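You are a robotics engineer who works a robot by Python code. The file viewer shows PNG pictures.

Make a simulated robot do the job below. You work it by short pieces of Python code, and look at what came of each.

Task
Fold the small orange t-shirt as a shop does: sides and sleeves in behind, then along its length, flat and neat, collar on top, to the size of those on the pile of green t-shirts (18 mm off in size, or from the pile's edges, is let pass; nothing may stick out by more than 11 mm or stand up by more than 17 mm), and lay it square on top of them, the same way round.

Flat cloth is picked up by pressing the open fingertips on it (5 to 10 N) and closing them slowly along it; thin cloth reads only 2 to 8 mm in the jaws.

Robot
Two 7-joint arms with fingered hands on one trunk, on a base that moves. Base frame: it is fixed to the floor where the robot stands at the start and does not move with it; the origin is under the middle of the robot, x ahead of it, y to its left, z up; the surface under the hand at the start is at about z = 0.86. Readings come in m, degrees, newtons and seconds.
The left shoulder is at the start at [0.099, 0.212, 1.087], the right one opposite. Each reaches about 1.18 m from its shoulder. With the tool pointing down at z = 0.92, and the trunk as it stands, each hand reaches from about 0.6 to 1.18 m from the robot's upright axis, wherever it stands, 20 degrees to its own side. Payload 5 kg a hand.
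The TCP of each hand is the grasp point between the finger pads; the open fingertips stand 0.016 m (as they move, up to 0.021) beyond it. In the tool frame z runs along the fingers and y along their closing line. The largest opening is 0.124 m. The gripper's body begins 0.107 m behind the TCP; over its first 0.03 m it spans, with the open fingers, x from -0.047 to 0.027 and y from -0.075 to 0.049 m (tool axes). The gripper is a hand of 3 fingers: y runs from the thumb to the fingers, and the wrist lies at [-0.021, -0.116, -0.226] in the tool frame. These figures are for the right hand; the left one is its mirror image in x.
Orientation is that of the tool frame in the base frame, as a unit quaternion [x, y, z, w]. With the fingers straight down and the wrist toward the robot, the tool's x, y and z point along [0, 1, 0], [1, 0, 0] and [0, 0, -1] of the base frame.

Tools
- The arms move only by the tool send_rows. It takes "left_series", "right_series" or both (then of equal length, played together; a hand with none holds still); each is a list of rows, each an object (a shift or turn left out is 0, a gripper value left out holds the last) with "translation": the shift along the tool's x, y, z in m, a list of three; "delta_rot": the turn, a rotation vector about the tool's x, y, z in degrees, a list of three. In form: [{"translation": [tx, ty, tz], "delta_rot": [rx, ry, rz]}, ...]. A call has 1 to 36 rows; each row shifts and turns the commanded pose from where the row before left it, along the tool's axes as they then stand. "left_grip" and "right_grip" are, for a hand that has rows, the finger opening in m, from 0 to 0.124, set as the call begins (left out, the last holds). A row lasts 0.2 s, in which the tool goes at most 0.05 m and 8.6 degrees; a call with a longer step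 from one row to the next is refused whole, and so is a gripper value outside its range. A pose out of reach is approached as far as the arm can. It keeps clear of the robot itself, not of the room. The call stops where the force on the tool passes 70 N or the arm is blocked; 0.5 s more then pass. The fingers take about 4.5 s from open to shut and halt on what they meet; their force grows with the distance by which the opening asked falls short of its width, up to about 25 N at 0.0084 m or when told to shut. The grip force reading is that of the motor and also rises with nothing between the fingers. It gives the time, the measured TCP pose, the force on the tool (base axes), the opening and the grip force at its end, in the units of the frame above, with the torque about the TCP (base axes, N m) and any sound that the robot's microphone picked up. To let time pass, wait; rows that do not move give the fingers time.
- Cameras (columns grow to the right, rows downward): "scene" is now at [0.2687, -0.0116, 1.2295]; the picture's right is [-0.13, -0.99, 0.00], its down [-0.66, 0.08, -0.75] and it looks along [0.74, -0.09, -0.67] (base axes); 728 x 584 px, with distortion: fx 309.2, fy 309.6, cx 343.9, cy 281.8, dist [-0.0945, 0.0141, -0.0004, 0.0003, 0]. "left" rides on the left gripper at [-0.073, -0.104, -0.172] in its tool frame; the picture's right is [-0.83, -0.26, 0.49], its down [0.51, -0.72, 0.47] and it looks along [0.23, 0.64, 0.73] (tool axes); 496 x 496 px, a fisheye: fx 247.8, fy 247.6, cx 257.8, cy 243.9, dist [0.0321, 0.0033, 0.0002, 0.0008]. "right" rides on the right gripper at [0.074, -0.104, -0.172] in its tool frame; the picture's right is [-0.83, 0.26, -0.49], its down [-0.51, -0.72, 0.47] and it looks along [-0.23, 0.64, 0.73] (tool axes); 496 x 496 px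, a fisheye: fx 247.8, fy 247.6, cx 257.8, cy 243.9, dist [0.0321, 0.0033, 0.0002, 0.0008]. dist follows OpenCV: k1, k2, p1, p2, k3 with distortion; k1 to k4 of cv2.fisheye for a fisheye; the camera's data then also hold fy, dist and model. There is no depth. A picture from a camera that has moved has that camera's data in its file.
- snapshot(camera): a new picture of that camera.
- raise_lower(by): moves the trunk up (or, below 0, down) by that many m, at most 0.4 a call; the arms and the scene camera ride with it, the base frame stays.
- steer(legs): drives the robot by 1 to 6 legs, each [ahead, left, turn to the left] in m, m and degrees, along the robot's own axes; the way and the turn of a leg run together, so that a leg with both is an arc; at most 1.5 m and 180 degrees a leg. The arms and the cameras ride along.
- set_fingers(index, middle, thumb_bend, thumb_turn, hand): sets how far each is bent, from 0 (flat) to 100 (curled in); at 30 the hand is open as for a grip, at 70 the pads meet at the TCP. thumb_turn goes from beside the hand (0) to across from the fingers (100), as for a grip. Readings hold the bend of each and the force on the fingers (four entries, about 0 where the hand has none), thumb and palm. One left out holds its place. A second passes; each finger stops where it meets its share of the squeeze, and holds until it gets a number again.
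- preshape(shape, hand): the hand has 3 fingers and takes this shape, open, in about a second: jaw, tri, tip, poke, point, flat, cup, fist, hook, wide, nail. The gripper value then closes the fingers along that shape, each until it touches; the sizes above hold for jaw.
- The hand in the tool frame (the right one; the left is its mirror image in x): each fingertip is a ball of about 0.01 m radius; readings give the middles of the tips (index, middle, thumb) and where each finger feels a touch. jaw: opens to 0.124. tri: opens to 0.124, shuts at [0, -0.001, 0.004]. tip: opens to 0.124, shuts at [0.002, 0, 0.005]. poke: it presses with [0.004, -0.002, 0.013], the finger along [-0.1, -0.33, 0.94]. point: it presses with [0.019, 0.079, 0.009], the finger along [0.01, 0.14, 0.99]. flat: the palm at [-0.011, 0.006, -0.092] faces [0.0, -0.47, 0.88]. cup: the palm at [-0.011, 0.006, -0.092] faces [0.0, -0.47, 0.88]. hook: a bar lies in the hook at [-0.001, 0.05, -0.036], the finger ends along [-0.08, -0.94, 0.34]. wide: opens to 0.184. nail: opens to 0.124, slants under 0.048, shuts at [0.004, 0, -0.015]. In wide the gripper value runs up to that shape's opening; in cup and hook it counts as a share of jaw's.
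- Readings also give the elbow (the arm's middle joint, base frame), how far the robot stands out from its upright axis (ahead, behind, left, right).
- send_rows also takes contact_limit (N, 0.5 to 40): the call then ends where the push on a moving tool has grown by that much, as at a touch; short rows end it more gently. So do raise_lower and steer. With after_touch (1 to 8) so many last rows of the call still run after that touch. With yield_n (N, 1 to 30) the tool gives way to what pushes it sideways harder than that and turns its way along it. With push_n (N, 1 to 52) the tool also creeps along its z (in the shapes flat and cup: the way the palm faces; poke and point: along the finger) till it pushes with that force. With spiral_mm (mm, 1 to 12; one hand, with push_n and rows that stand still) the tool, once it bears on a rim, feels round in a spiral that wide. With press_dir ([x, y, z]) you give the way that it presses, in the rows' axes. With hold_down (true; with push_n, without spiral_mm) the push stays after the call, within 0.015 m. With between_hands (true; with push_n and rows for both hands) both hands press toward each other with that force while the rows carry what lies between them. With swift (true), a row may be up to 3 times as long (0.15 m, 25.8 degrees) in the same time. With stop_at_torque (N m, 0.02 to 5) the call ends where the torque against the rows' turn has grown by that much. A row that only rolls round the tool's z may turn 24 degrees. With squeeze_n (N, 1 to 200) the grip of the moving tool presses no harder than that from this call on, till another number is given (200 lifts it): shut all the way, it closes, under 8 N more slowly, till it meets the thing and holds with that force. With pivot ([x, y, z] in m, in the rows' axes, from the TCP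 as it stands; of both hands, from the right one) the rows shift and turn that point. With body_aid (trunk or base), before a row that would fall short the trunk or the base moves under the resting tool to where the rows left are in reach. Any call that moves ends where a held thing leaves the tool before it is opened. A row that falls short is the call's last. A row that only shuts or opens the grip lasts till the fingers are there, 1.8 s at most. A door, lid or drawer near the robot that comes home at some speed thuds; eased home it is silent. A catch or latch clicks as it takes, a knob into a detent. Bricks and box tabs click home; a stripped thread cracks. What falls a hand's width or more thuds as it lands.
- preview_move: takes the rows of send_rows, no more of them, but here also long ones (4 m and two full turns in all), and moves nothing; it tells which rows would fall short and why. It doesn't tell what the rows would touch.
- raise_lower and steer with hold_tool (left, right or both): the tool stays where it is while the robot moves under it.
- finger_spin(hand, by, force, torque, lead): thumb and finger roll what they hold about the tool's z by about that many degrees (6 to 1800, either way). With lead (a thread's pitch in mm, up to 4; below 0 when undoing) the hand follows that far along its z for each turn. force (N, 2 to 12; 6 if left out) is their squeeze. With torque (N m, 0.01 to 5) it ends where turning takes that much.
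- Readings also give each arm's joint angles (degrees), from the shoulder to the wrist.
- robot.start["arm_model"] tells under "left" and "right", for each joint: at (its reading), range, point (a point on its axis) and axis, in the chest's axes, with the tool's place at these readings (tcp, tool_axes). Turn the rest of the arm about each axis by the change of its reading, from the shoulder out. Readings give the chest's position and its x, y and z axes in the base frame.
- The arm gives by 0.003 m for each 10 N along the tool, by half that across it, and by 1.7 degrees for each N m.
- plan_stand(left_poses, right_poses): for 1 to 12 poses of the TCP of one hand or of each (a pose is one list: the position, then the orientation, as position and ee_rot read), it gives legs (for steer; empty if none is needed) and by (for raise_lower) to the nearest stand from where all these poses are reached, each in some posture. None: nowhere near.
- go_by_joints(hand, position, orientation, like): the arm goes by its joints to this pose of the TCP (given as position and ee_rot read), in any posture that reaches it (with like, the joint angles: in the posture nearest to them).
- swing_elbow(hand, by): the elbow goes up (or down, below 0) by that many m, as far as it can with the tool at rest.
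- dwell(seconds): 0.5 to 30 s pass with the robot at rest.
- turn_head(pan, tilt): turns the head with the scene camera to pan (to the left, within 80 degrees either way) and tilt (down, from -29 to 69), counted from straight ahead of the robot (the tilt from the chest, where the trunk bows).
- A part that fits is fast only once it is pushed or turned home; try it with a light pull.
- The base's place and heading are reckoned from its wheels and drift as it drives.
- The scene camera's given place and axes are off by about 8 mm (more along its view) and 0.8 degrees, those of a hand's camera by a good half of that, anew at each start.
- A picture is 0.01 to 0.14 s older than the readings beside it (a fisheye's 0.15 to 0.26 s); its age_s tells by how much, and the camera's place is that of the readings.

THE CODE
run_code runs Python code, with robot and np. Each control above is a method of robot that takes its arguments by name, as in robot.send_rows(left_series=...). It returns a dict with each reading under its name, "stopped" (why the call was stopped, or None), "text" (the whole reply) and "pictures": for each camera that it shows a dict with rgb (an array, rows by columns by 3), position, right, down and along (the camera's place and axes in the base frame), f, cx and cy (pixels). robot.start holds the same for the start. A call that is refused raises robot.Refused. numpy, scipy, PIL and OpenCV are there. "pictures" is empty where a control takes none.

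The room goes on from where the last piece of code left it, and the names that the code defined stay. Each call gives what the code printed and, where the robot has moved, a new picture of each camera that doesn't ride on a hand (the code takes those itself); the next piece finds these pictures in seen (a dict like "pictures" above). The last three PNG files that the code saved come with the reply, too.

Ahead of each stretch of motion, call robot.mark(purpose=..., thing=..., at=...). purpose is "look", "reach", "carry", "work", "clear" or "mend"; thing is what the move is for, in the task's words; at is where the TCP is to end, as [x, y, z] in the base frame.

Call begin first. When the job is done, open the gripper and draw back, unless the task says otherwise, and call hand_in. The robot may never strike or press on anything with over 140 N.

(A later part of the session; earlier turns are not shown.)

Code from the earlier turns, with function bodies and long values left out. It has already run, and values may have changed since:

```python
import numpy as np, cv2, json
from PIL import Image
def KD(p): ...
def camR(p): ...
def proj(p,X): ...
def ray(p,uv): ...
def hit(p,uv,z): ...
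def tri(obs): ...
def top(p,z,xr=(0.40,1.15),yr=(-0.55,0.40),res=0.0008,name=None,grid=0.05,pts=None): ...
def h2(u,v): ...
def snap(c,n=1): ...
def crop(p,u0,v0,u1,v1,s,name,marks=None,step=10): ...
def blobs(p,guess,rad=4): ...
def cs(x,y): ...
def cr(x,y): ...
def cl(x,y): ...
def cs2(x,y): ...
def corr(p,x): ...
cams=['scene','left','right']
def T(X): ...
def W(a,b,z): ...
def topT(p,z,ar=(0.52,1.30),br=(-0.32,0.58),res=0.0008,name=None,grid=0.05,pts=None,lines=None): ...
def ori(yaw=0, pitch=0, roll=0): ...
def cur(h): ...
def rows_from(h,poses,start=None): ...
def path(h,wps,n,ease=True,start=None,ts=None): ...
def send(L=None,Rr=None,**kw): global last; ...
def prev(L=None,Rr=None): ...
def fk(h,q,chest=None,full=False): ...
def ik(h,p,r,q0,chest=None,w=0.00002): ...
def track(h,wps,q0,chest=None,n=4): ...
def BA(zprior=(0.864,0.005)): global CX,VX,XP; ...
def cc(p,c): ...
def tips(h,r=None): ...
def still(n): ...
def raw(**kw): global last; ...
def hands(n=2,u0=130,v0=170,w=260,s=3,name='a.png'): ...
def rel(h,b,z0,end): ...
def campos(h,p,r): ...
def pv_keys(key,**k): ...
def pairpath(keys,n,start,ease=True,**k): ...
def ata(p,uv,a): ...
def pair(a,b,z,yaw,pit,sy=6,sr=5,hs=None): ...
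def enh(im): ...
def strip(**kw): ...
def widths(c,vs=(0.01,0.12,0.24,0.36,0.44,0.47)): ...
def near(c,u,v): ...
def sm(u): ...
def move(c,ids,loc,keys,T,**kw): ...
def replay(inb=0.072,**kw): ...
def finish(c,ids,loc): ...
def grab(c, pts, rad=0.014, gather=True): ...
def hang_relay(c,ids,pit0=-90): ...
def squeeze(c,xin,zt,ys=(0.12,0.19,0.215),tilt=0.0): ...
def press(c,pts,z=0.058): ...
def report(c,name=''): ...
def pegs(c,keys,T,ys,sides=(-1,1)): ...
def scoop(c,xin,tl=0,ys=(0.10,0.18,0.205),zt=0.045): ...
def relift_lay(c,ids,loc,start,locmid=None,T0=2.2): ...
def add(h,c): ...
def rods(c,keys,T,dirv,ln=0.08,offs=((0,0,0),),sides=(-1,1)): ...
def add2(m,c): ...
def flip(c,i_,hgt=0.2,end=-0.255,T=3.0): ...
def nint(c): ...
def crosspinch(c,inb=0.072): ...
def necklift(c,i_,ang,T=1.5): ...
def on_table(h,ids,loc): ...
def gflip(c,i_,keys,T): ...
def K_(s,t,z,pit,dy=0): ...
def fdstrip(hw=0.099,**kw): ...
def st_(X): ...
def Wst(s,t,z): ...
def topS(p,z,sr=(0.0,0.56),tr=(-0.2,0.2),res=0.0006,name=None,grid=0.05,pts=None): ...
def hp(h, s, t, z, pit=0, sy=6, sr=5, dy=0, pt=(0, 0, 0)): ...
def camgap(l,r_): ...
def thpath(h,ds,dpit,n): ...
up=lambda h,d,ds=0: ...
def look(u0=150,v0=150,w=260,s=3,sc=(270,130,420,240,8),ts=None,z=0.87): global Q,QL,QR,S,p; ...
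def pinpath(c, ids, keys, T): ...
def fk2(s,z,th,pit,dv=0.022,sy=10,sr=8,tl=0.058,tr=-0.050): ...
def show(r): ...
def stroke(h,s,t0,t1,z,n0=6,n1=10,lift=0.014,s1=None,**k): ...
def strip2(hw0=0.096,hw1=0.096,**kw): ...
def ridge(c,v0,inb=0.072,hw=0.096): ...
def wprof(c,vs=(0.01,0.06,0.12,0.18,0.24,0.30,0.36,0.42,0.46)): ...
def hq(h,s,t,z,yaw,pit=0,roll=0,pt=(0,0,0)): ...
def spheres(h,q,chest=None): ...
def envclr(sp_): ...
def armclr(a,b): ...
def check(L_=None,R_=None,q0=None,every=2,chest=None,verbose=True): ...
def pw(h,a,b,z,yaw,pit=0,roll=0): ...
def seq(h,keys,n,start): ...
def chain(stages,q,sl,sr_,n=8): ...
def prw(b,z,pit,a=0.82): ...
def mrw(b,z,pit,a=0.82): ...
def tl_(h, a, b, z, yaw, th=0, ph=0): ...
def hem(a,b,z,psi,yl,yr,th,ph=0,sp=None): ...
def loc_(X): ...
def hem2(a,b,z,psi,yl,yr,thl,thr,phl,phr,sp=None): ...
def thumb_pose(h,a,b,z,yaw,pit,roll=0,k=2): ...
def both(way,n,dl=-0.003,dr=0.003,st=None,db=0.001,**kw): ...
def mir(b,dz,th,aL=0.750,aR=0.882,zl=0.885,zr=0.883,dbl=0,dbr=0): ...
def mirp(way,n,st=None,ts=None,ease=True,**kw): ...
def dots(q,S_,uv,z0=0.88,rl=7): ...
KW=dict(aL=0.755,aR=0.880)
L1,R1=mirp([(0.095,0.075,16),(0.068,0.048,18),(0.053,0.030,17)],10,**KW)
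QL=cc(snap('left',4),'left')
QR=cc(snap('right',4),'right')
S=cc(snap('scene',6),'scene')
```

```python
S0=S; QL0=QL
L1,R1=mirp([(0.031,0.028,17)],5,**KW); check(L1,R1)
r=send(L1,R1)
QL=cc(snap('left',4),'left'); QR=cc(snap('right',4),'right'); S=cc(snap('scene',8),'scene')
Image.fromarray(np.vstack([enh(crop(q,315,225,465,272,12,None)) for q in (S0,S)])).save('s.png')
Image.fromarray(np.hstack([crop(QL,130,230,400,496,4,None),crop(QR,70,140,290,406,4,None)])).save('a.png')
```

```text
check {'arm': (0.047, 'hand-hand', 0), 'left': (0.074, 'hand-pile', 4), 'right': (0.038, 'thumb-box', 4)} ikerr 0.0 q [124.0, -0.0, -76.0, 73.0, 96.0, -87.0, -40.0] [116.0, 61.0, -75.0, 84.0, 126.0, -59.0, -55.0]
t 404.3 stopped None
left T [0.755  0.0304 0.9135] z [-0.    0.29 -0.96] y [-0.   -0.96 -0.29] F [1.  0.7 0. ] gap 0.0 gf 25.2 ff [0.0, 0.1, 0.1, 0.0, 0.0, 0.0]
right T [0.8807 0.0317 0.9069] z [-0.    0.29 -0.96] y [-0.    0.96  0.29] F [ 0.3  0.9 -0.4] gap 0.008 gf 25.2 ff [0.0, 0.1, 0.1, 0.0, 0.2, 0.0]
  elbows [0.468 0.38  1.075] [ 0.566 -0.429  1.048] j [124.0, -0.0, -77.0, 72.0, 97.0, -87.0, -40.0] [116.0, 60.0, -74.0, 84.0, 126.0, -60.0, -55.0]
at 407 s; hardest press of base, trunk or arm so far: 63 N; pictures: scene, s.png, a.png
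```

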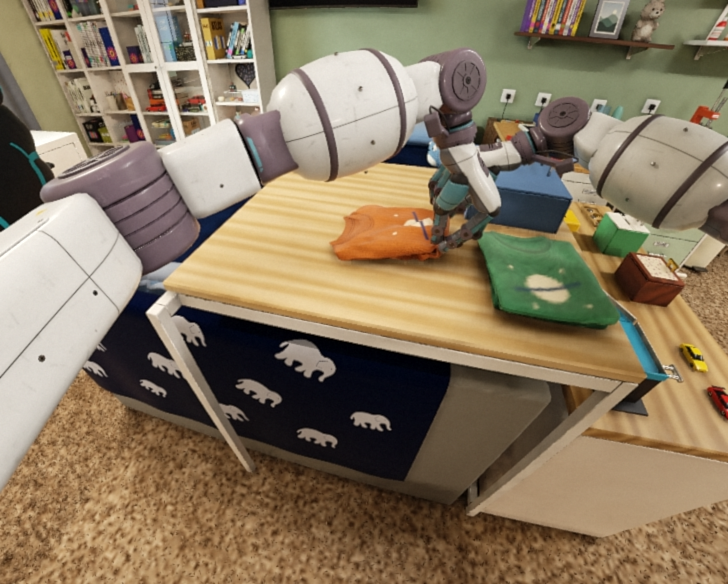

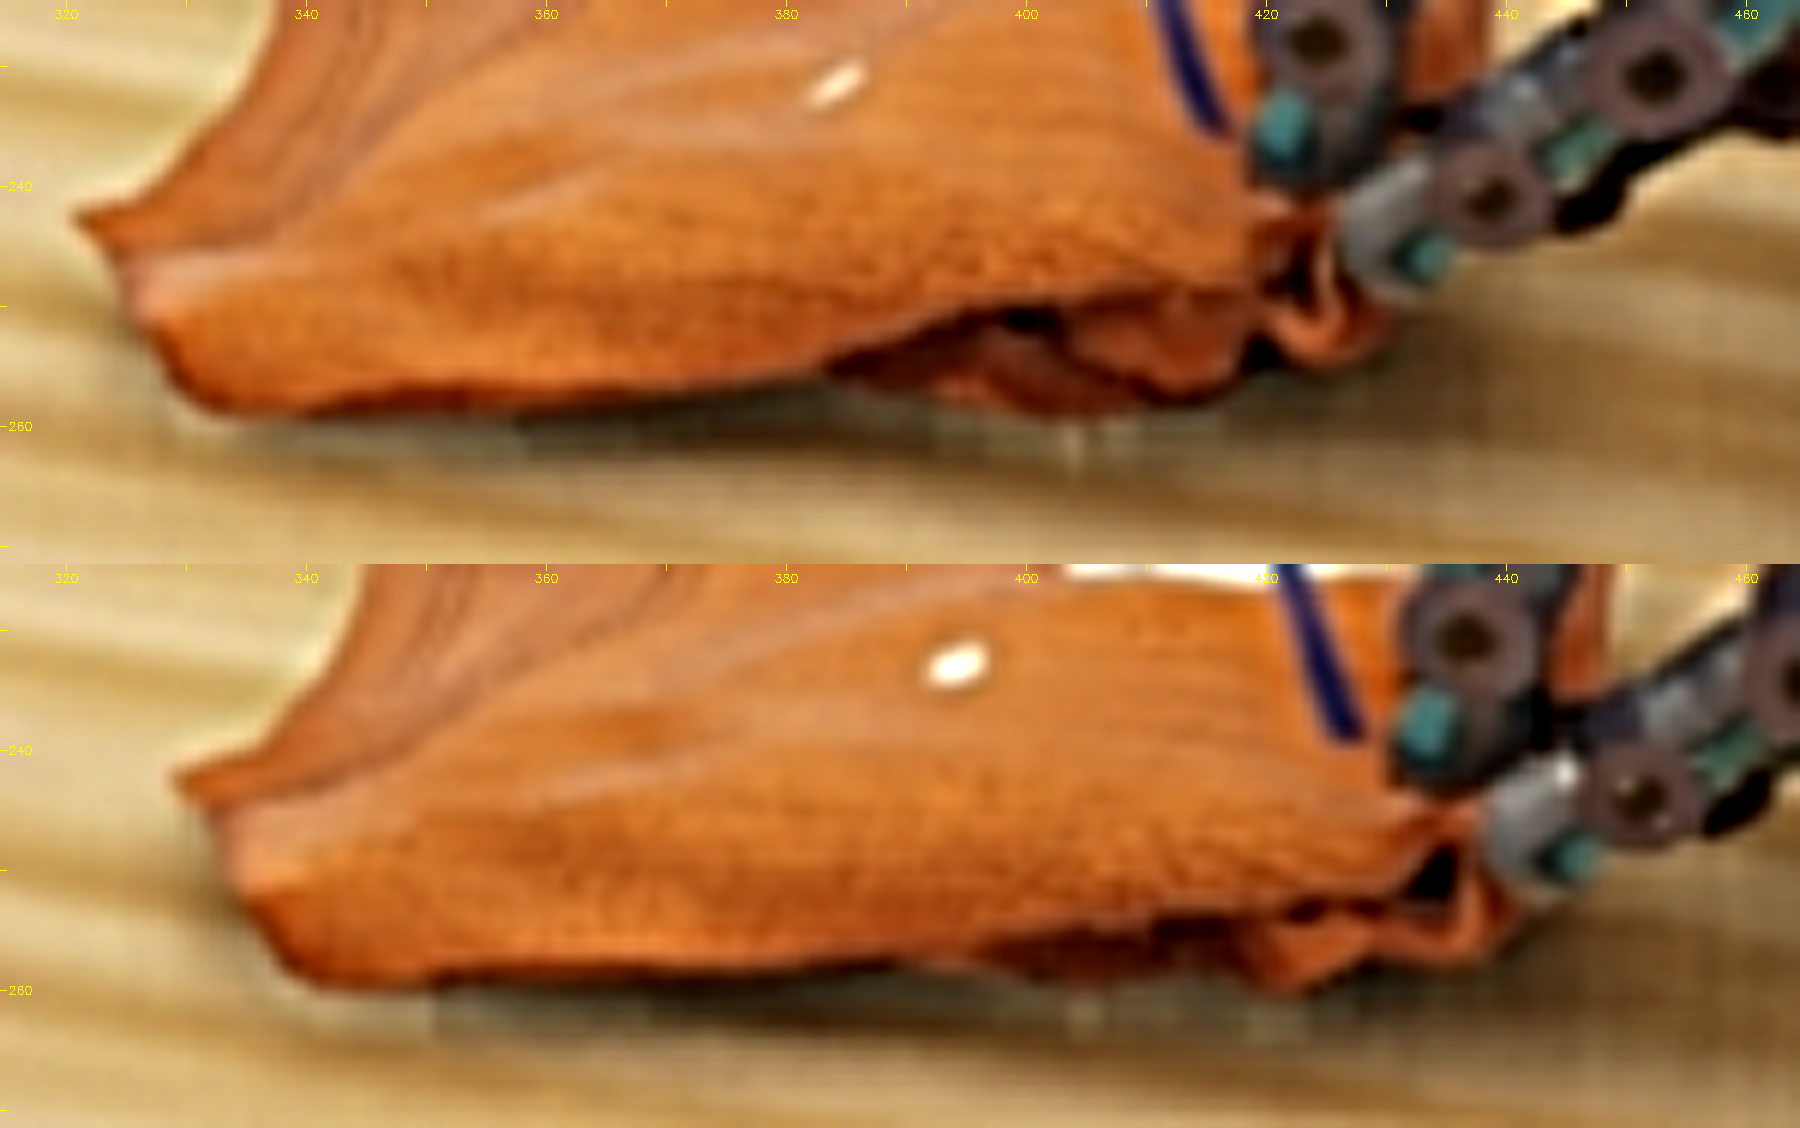

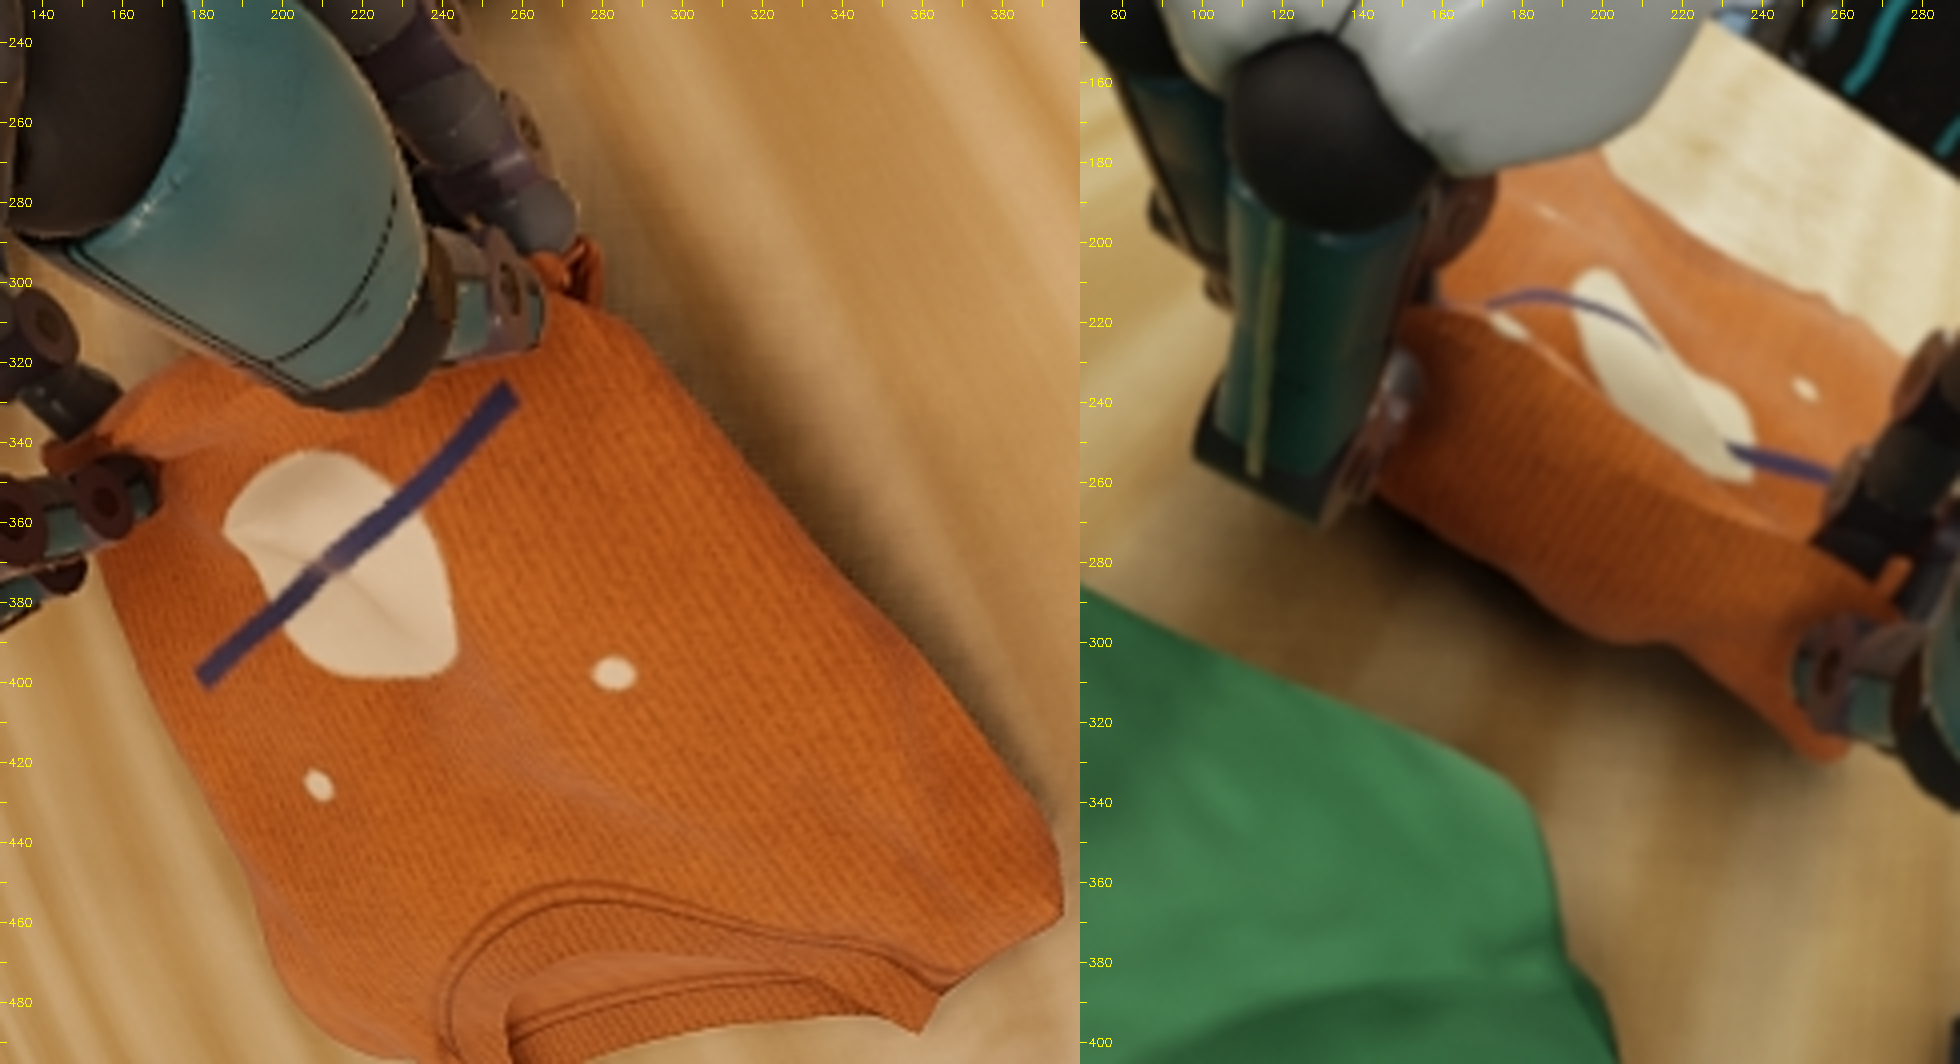

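```python
S1=S
L1,R1=mirp([(0.008,0.027,17)],5,**KW); check(L1,R1)
r=send(L1,R1)
QL=cc(snap('left',4),'left'); QR=cc(snap('right',4),'right'); S=cc(snap('scene',8),'scene')
Image.fromarray(np.vstack([enh(crop(q,320,200,470,272,11,None)) for q in (S1,S)])).save('s.png')
Image.fromarray(np.hstack([crop(QL,130,230,410,496,4,None),crop(QR,70,140,280,406,4,None)])).save('a.png')
print([T(x).round(3).tolist() for x in hit(S,[(405,259)],0.867)])
```

```text
check {'arm': (0.048, 'hand-hand', 4), 'left': (0.073, 'hand-pile', 4), 'right': (0.037, 'thumb-box', 0)} ikerr 0.0 q [124.0, -2.0, -77.0, 71.0, 96.0, -86.0, -39.0] [115.0, 63.0, -74.0, 85.0, 127.0, -60.0, -57.0]
t 407.9 stopped None
left T [0.7556 0.0082 0.9119] z [ 0.01  0.29 -0.96] y [ 0.01 -0.96 -0.29] F [ 0.9  0.9 -0.4] gap 0.0 gf 24.9 ff [0.0, 0.0, 0.1, 0.1, 0.0, 0.0]
right T [0.8795 0.0076 0.9056] z [-0.    0.29 -0.96] y [-0.    0.96  0.29] F [ 0.2  0.3 -0.4] gap 0.008 gf 24.8 ff [0.1, 0.0, 0.0, 0.0, 0.0, 0.0]
  elbows [0.473 0.366 1.074] [ 0.557 -0.443  1.046] j [124.0, -2.0, -77.0, 72.0, 96.0, -86.0, -38.0] [115.0, 62.0, -73.0, 84.0, 127.0, -61.0, -56.0]
[[0.745, 0.095, 0.867]]
at 411 s; hardest press of base, trunk or arm so far: 63 N; pictures: scene, s.png, a.png
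```

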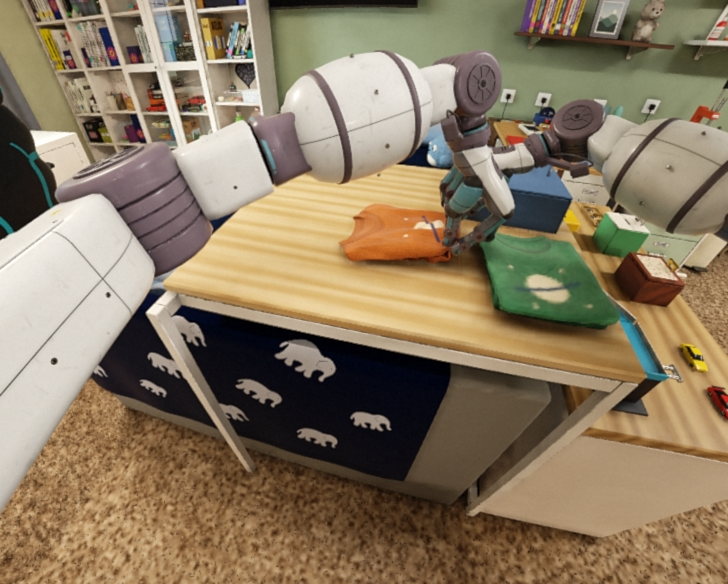

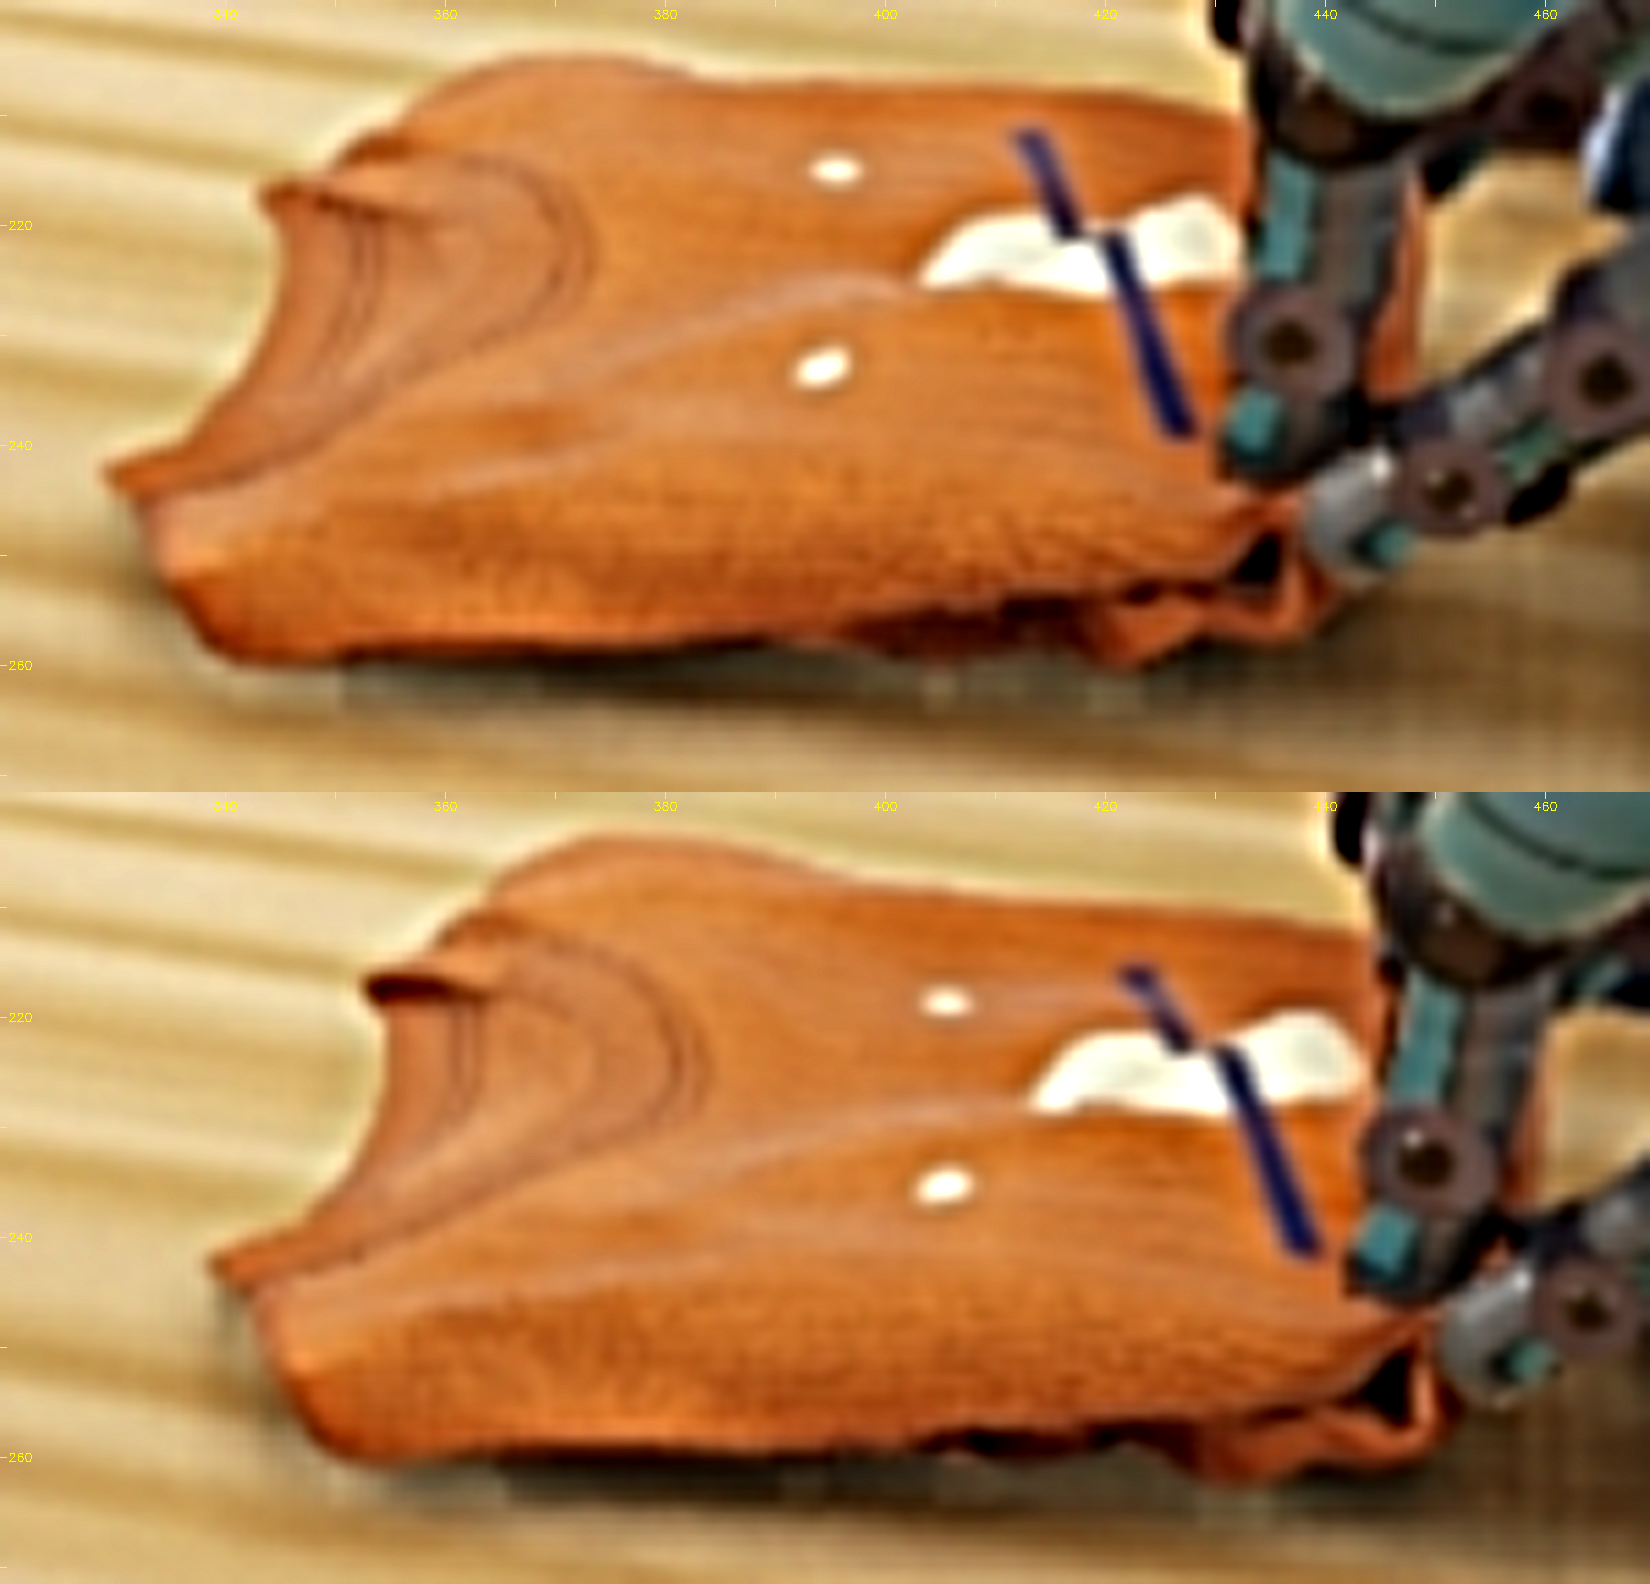

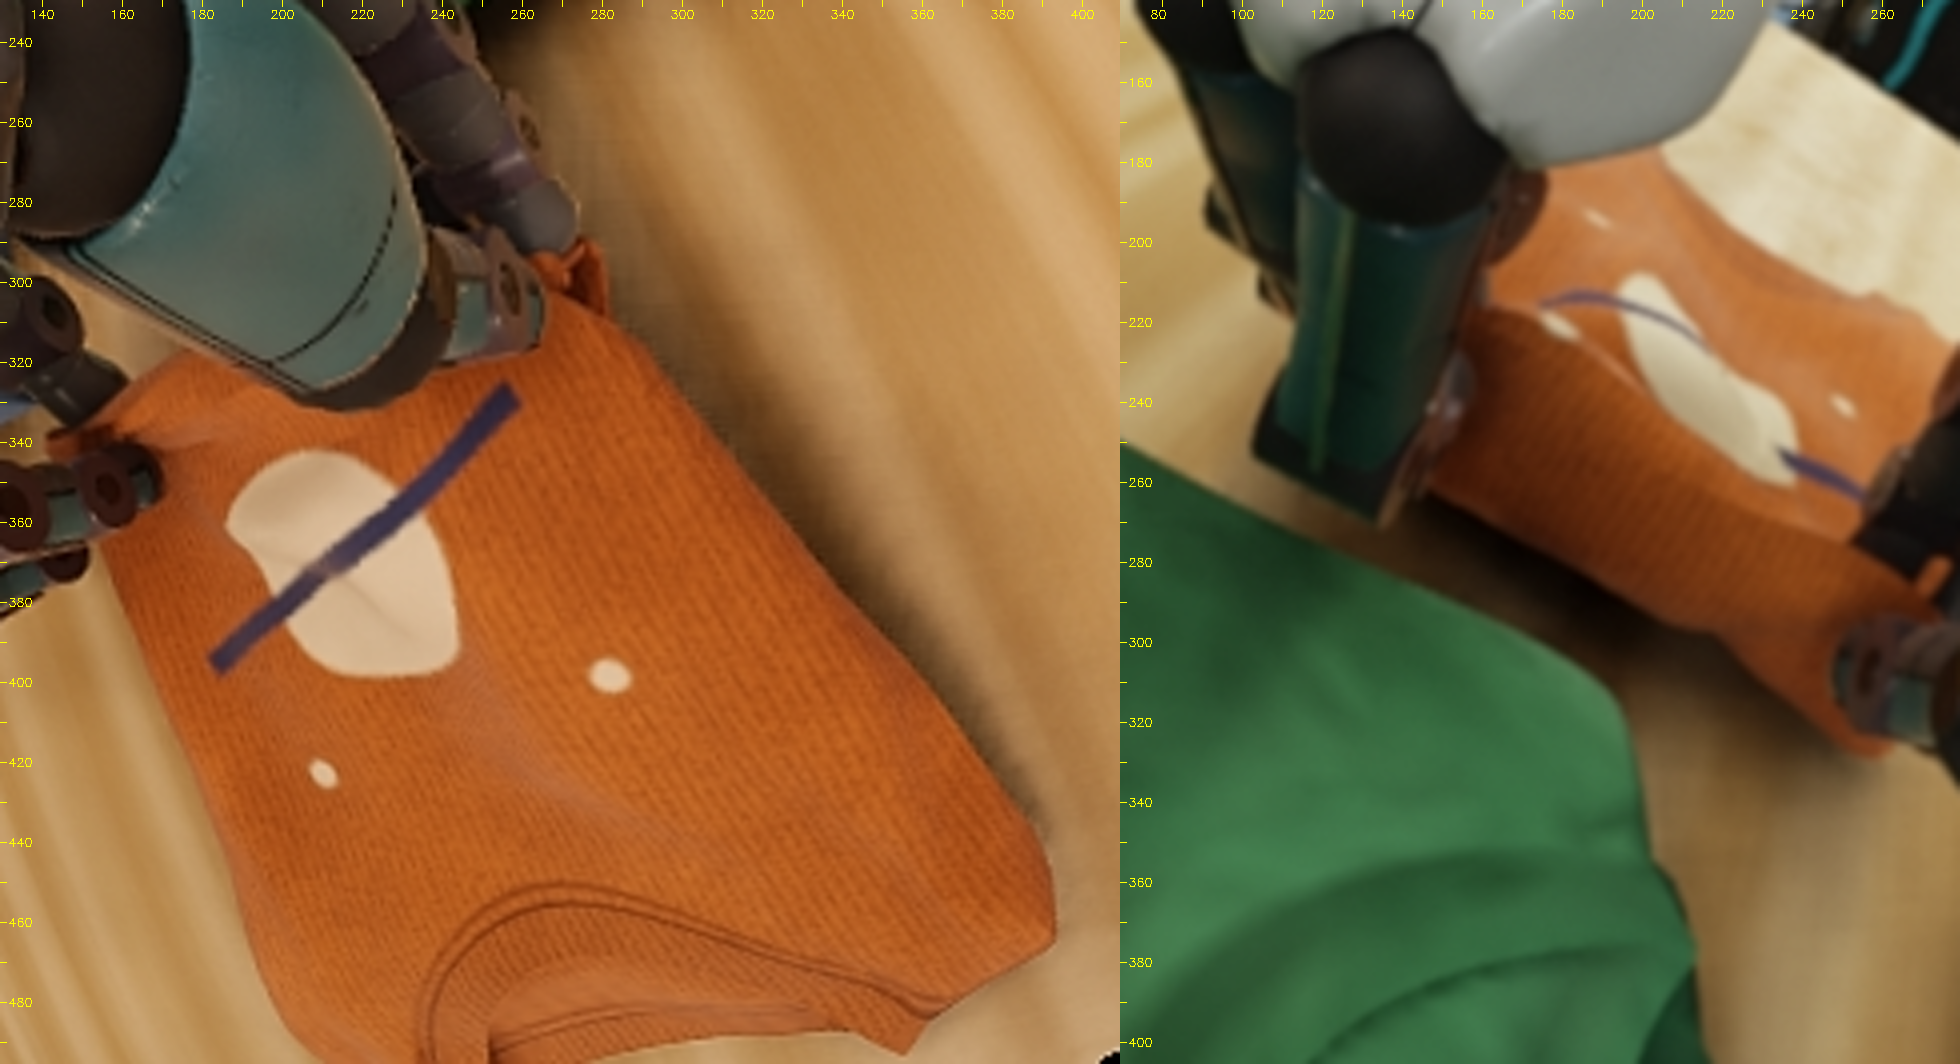

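```python
S2=S
L1,R1=mirp([(-0.007,0.027,16)],4,**KW); check(L1,R1)
r=send(L1,R1)
QL=cc(snap('left',4),'left'); QR=cc(snap('right',4),'right'); S=cc(snap('scene',10),'scene')
Image.fromarray(np.vstack([enh(crop(q,330,200,480,272,11,None)) for q in (S2,S)])).save('s.png')
Image.fromarray(np.hstack([crop(QL,130,230,410,496,4,None),crop(QR,70,140,280,406,4,None)])).save('a.png')
```

```text
check {'arm': (0.048, 'hand-hand', 3), 'left': (0.073, 'hand-pile', 0), 'right': (0.038, 'thumb-box', 0)} ikerr 0.0 q [123.0, -3.0, -76.0, 71.0, 96.0, -86.0, -38.0] [115.0, 63.0, -73.0, 84.0, 127.0, -62.0, -57.0]
t 416.8 stopped None
left T [ 0.7549 -0.0067  0.9116] z [-0.    0.28 -0.96] y [ 0.01 -0.96 -0.28] F [ 1.1  1.2 -0.1] gap 0.0 gf 24.6 ff [0.0, 0.0, 0.1, 0.0, 0.1, 0.0]
right T [ 0.88   -0.0064  0.906 ] z [ 0.01  0.28 -0.96] y [-0.    0.96  0.28] F [ 0.2  0.5 -0.4] gap 0.008 gf 24.8 ff [0.0, 0.0, 0.0, 0.0, 0.1, 0.0]
  elbows [0.474 0.361 1.108] [ 0.552 -0.45   1.052] j [128.0, -2.0, -83.0, 71.0, 103.0, -80.0, -39.0] [116.0, 64.0, -75.0, 85.0, 127.0, -61.0, -57.0]
at 418 s; hardest press of base, trunk or arm so far: 63 N; pictures: scene, s.png, a.png
```

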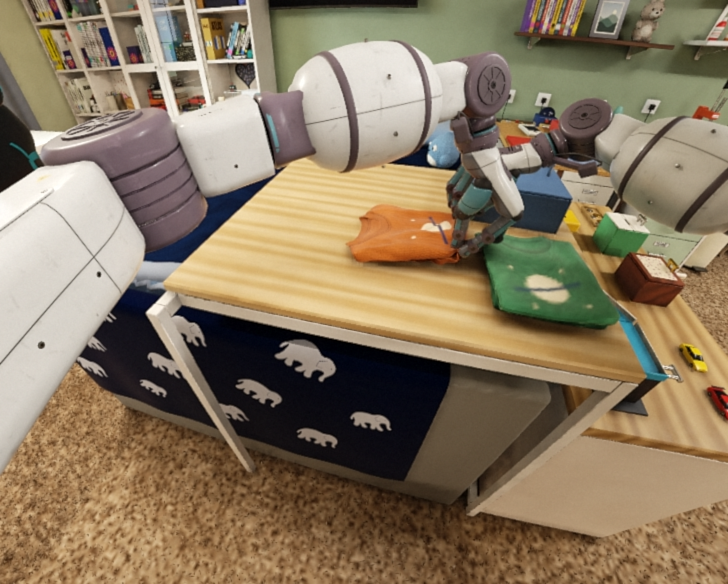

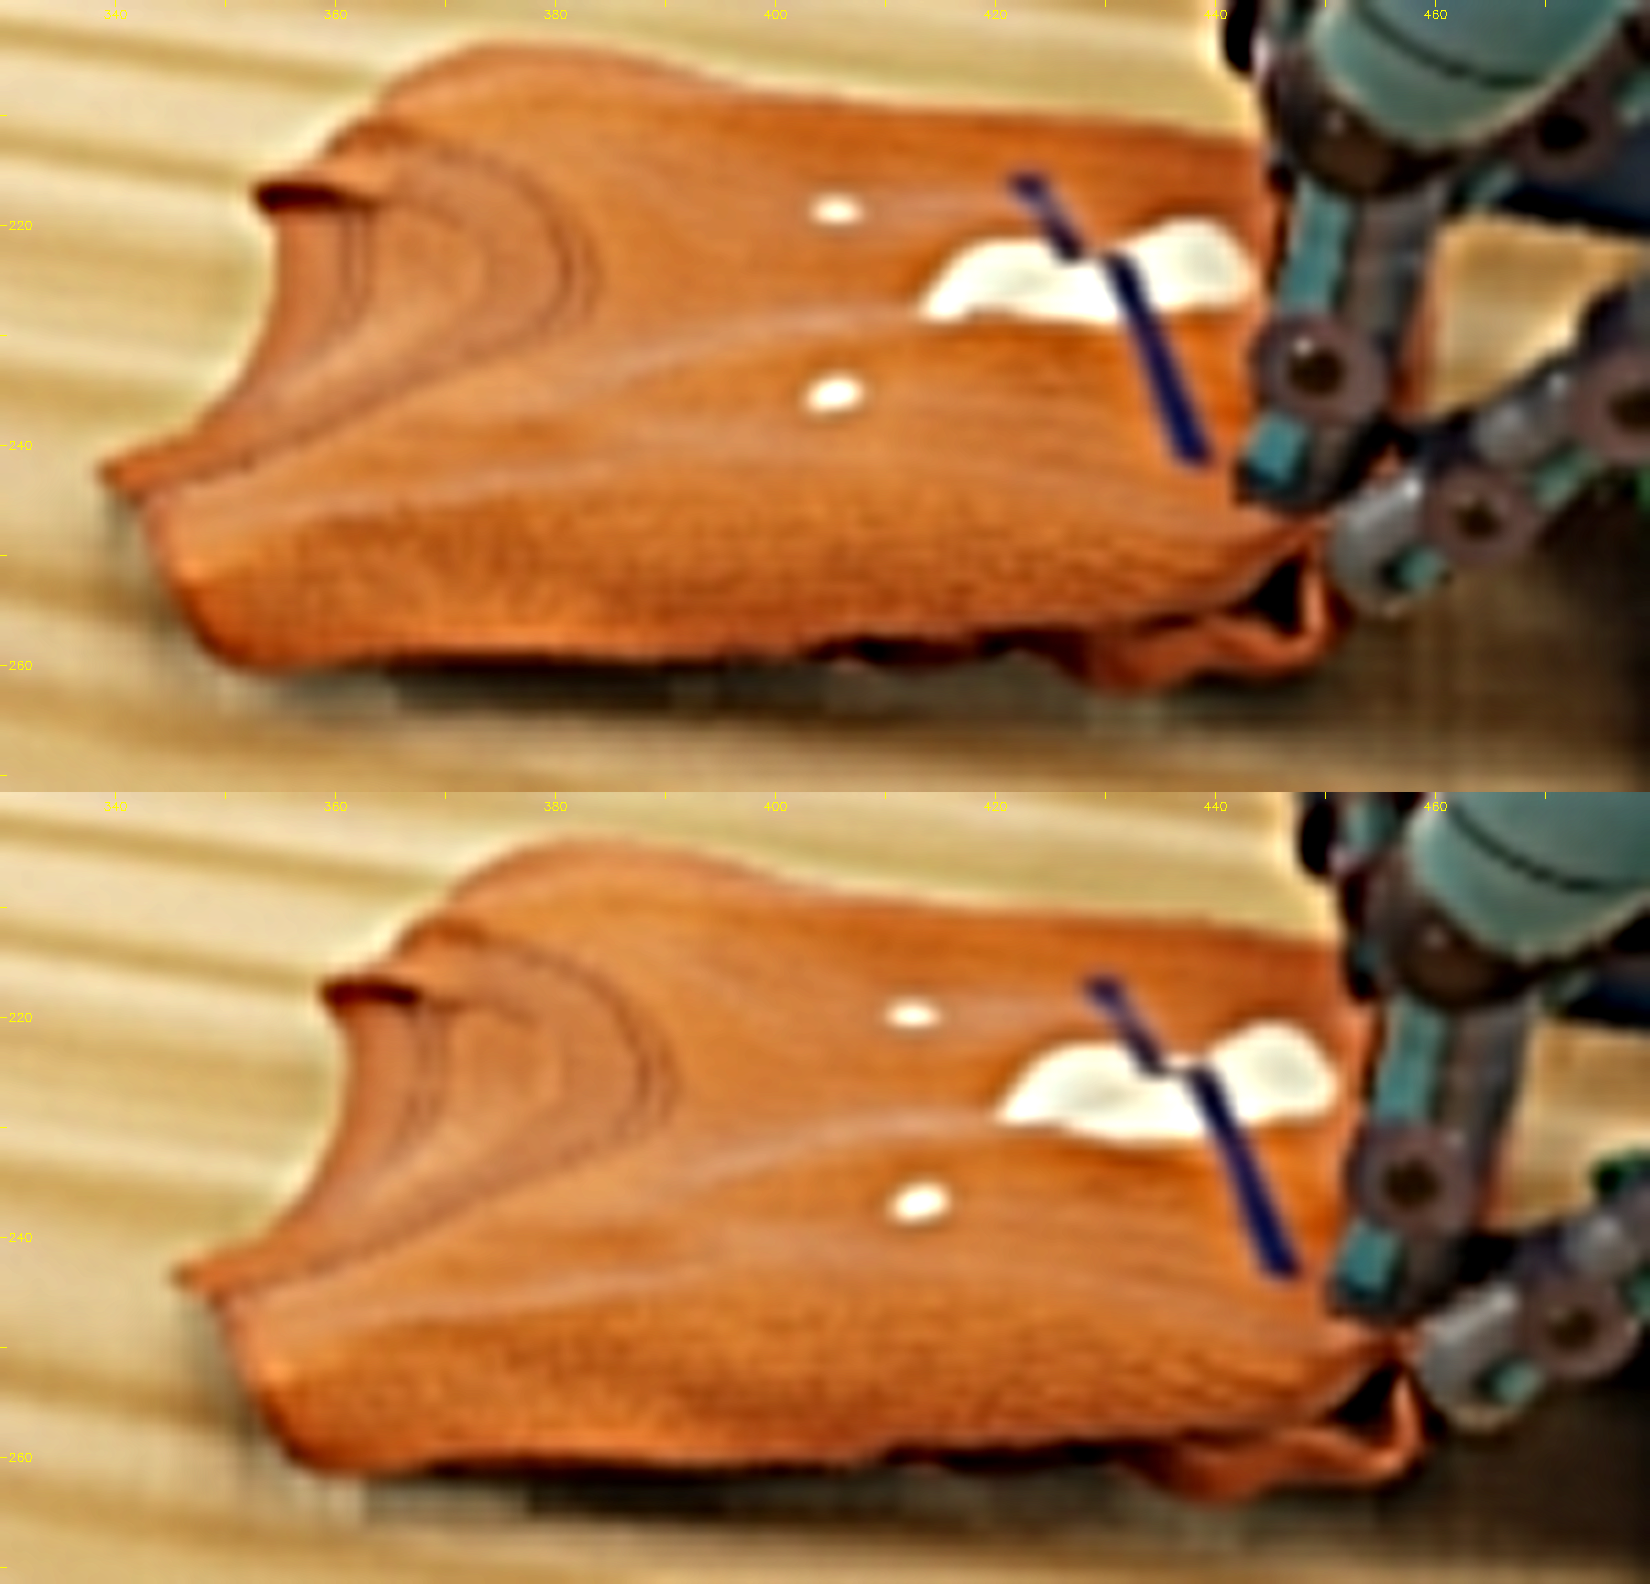

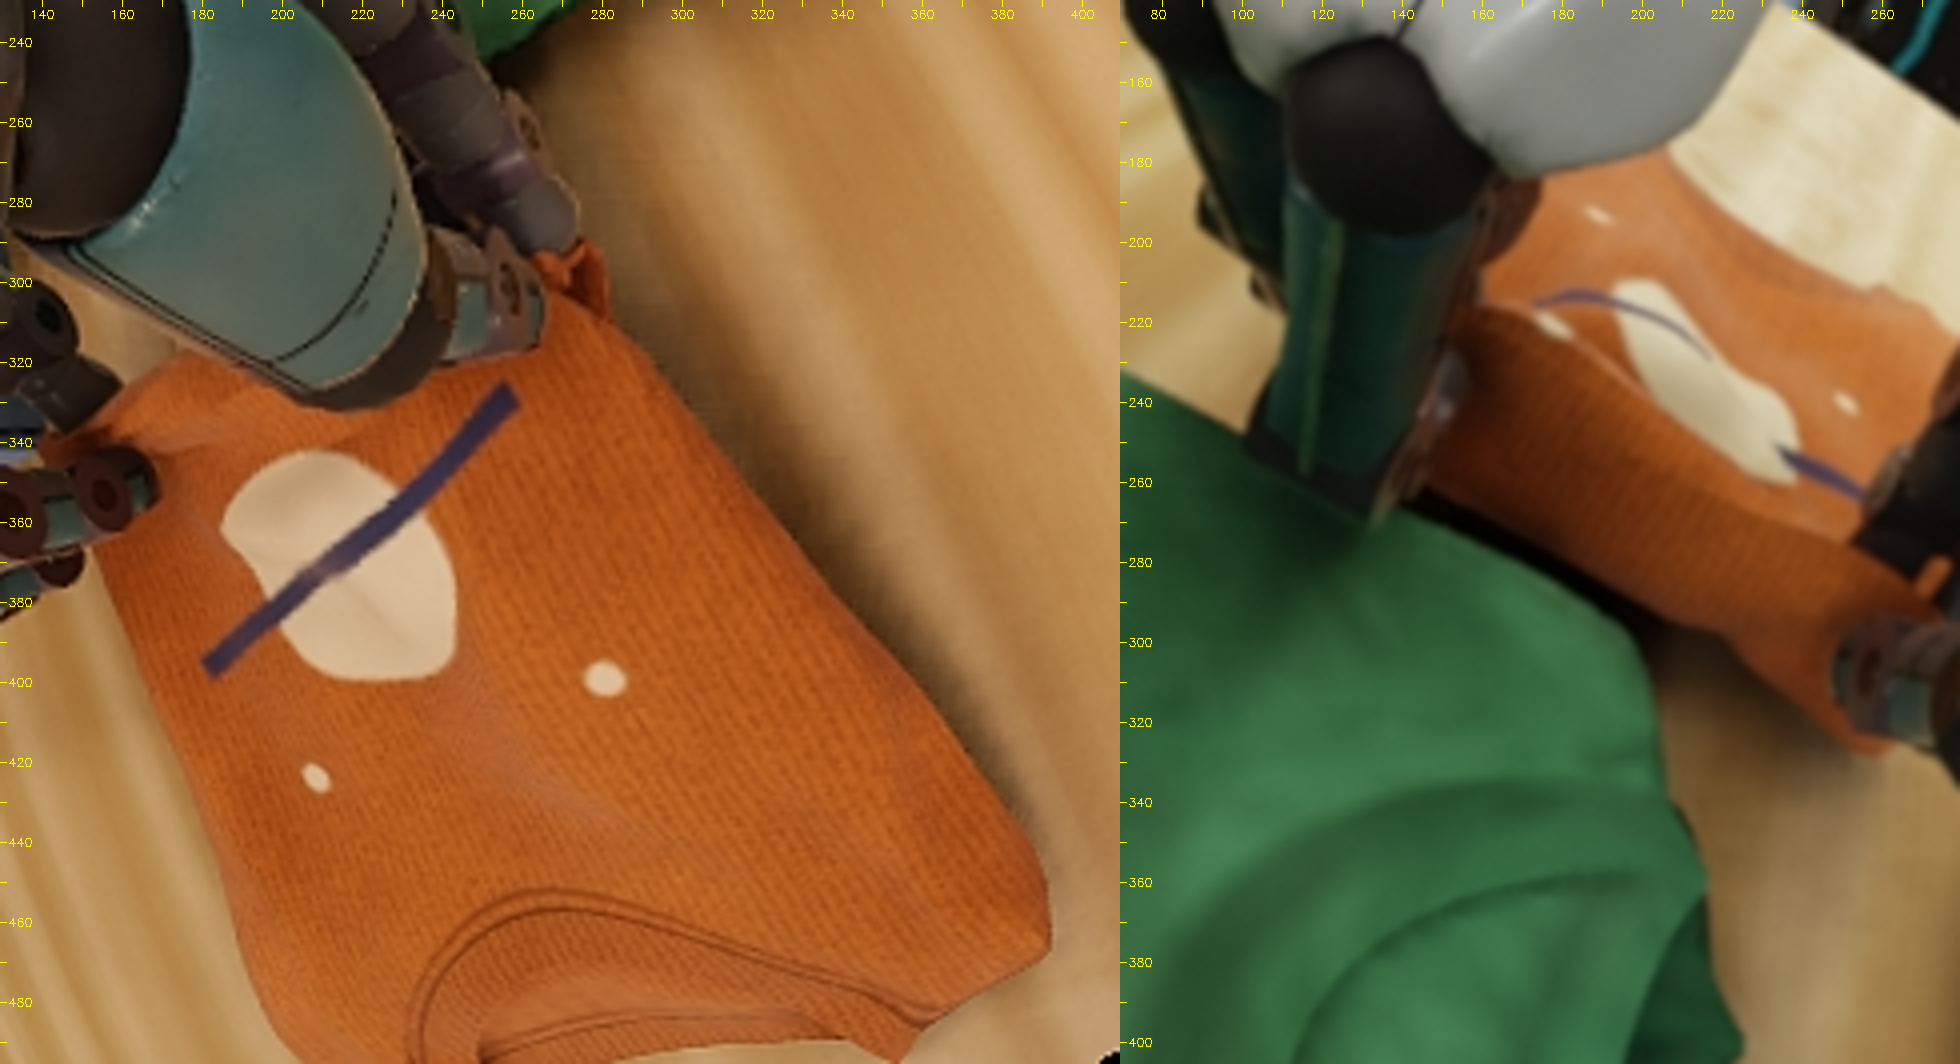

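```python
La,Ra=mirp([(-0.006,0.031,12),(-0.006,0.052,7),(0.01,0.085,2)],9,ts=[0.45,0.75,1.0],ease=False,**KW); La=[cur('left')]*2+La; Ra=[cur('right')]*2+Ra; q_=check(La,Ra)
Lb=path('left',[tl_('left',0.755,0.14,0.99,-85,-8),tl_('left',0.76,0.275,0.955,-75,-25)],14,start=La[-1]); Rb=path('right',[tl_('right',0.885,0.09,0.985,92,0),tl_('right',0.895,0.165,0.965,94,0)],14,start=Ra[-1]); check(Lb,Rb,q0=q_)
r=prev(La+Lb,Ra+Rb)
if 'fall short' not in r['text']:
    robot.mark(purpose='clear',thing='orange t-shirt: cross fold',at=[float(x) for x in La[-1][0]])
    r=send(La,Ra,left_grip=0.03,right_grip=0.03)
    PA={c:cc(snap(c,4),c) for c in cams}
    robot.mark(purpose='reach',thing='orange t-shirt: shoulder corners',at=W(0.885,0.165,0.89).tolist())
    r=send(Lb,Rb,left_grip=0.043,right_grip=0.043)
    PB={c:cc(snap(c,5),c) for c in cams}
    Image.fromarray(np.hstack([crop(PB['left'],100,100,420,420,3,None),crop(PB['right'],20,176,340,496,3,None)])).save('a.png')
    crop(PB['scene'],330,180,490,280,10,'s.png')
    Image.fromarray(np.hstack([enh(topT(q,0.89,(0.68,0.96),(-0.06,0.26),0.0005,grid=0.02)) for q in (PA['left'],PA['right'],PB['right'])])).save('b.png')
```

```text
check {'arm': (0.047, 'hand-hand', 0), 'left': (0.073, 'hand-pile', 0), 'right': (0.038, 'thumb-box', 0)} ikerr 0.0 q [126.0, 3.0, -75.0, 73.0, 109.0, -78.0, -42.0] [127.0, 58.0, -79.0, 83.0, 116.0, -73.0, -44.0]
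check {'arm': (0.048, 'hand-hand', 0), 'left': (0.107, 'fore-table', 13), 'right': (0.078, 'thumb-box', 0)} ikerr 0.0 q [111.0, 28.0, -61.0, 74.0, 124.0, -75.0, -54.0] [128.0, 41.0, -81.0, 72.0, 113.0, -72.0, -42.0]
every row is in reach
left fingertips at the last pose, as now bent (base frame): [[0.8, -0.037, 0.952], [0.822, -0.044, 0.951], [0.815, -0.025, 0.946]]
right fingertips at the last pose, as now bent (base frame): [[0.888, -0.17, 0.956], [0.91, -0.179, 0.957], [0.887, -0.194, 0.959]]
t 420.9 stopped None
left T [0.7542 0.0101 0.9701] z [-0.    0.03 -1.  ] y [-0.   -1.   -0.03] F [0.6 0.3 0.4] gap 0.0326 gf 0.1 ff [0.0, 0.0, 0.1, 0.0, 0.0, 0.0]
right T [0.8802 0.0098 0.9646] z [-0.    0.04 -1.  ] y [0.01 1.   0.04] F [ 0.2  0.2 -0.4] gap 0.0294 gf 0.0 ff [0.1, 0.0, 0.0, 0.1, 0.0, 0.1]
  elbows [0.456 0.412 1.111] [ 0.582 -0.407  1.096] j [128.0, 4.0, -79.0, 73.0, 113.0, -76.0, -44.0] [127.0, 58.0, -79.0, 83.0, 115.0, -73.0, -44.0]
t 424.3 stopped None
left T [0.7611 0.2747 0.954 ] z [ 0.   -0.42 -0.91] y [ 0.26 -0.88  0.41] F [ 0.3 -0.2  0. ] gap 0.0432 gf 0.0 ff [0.0, 0.0, 0.1, 0.1, 0.0, 0.1]
right T [0.8951 0.1647 0.9609] z [ 0.01  0.   -1.  ] y [-0.07  1.    0.  ] F [ 0.2  0.3 -0.6] gap 0.0416 gf 0.0 ff [0.1, 0.1, 0.0, 0.0, 0.0, 0.1]
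  elbows [0.333 0.581 1.006] [ 0.636 -0.277  1.106] j [114.0, 28.0, -65.0, 74.0, 127.0, -73.0, -55.0] [128.0, 41.0, -81.0, 72.0, 112.0, -72.0, -42.0]
at 424 s; hardest press of base, trunk or arm so far: 63 N; pictures: scene, a.png, s.png, b.png
```

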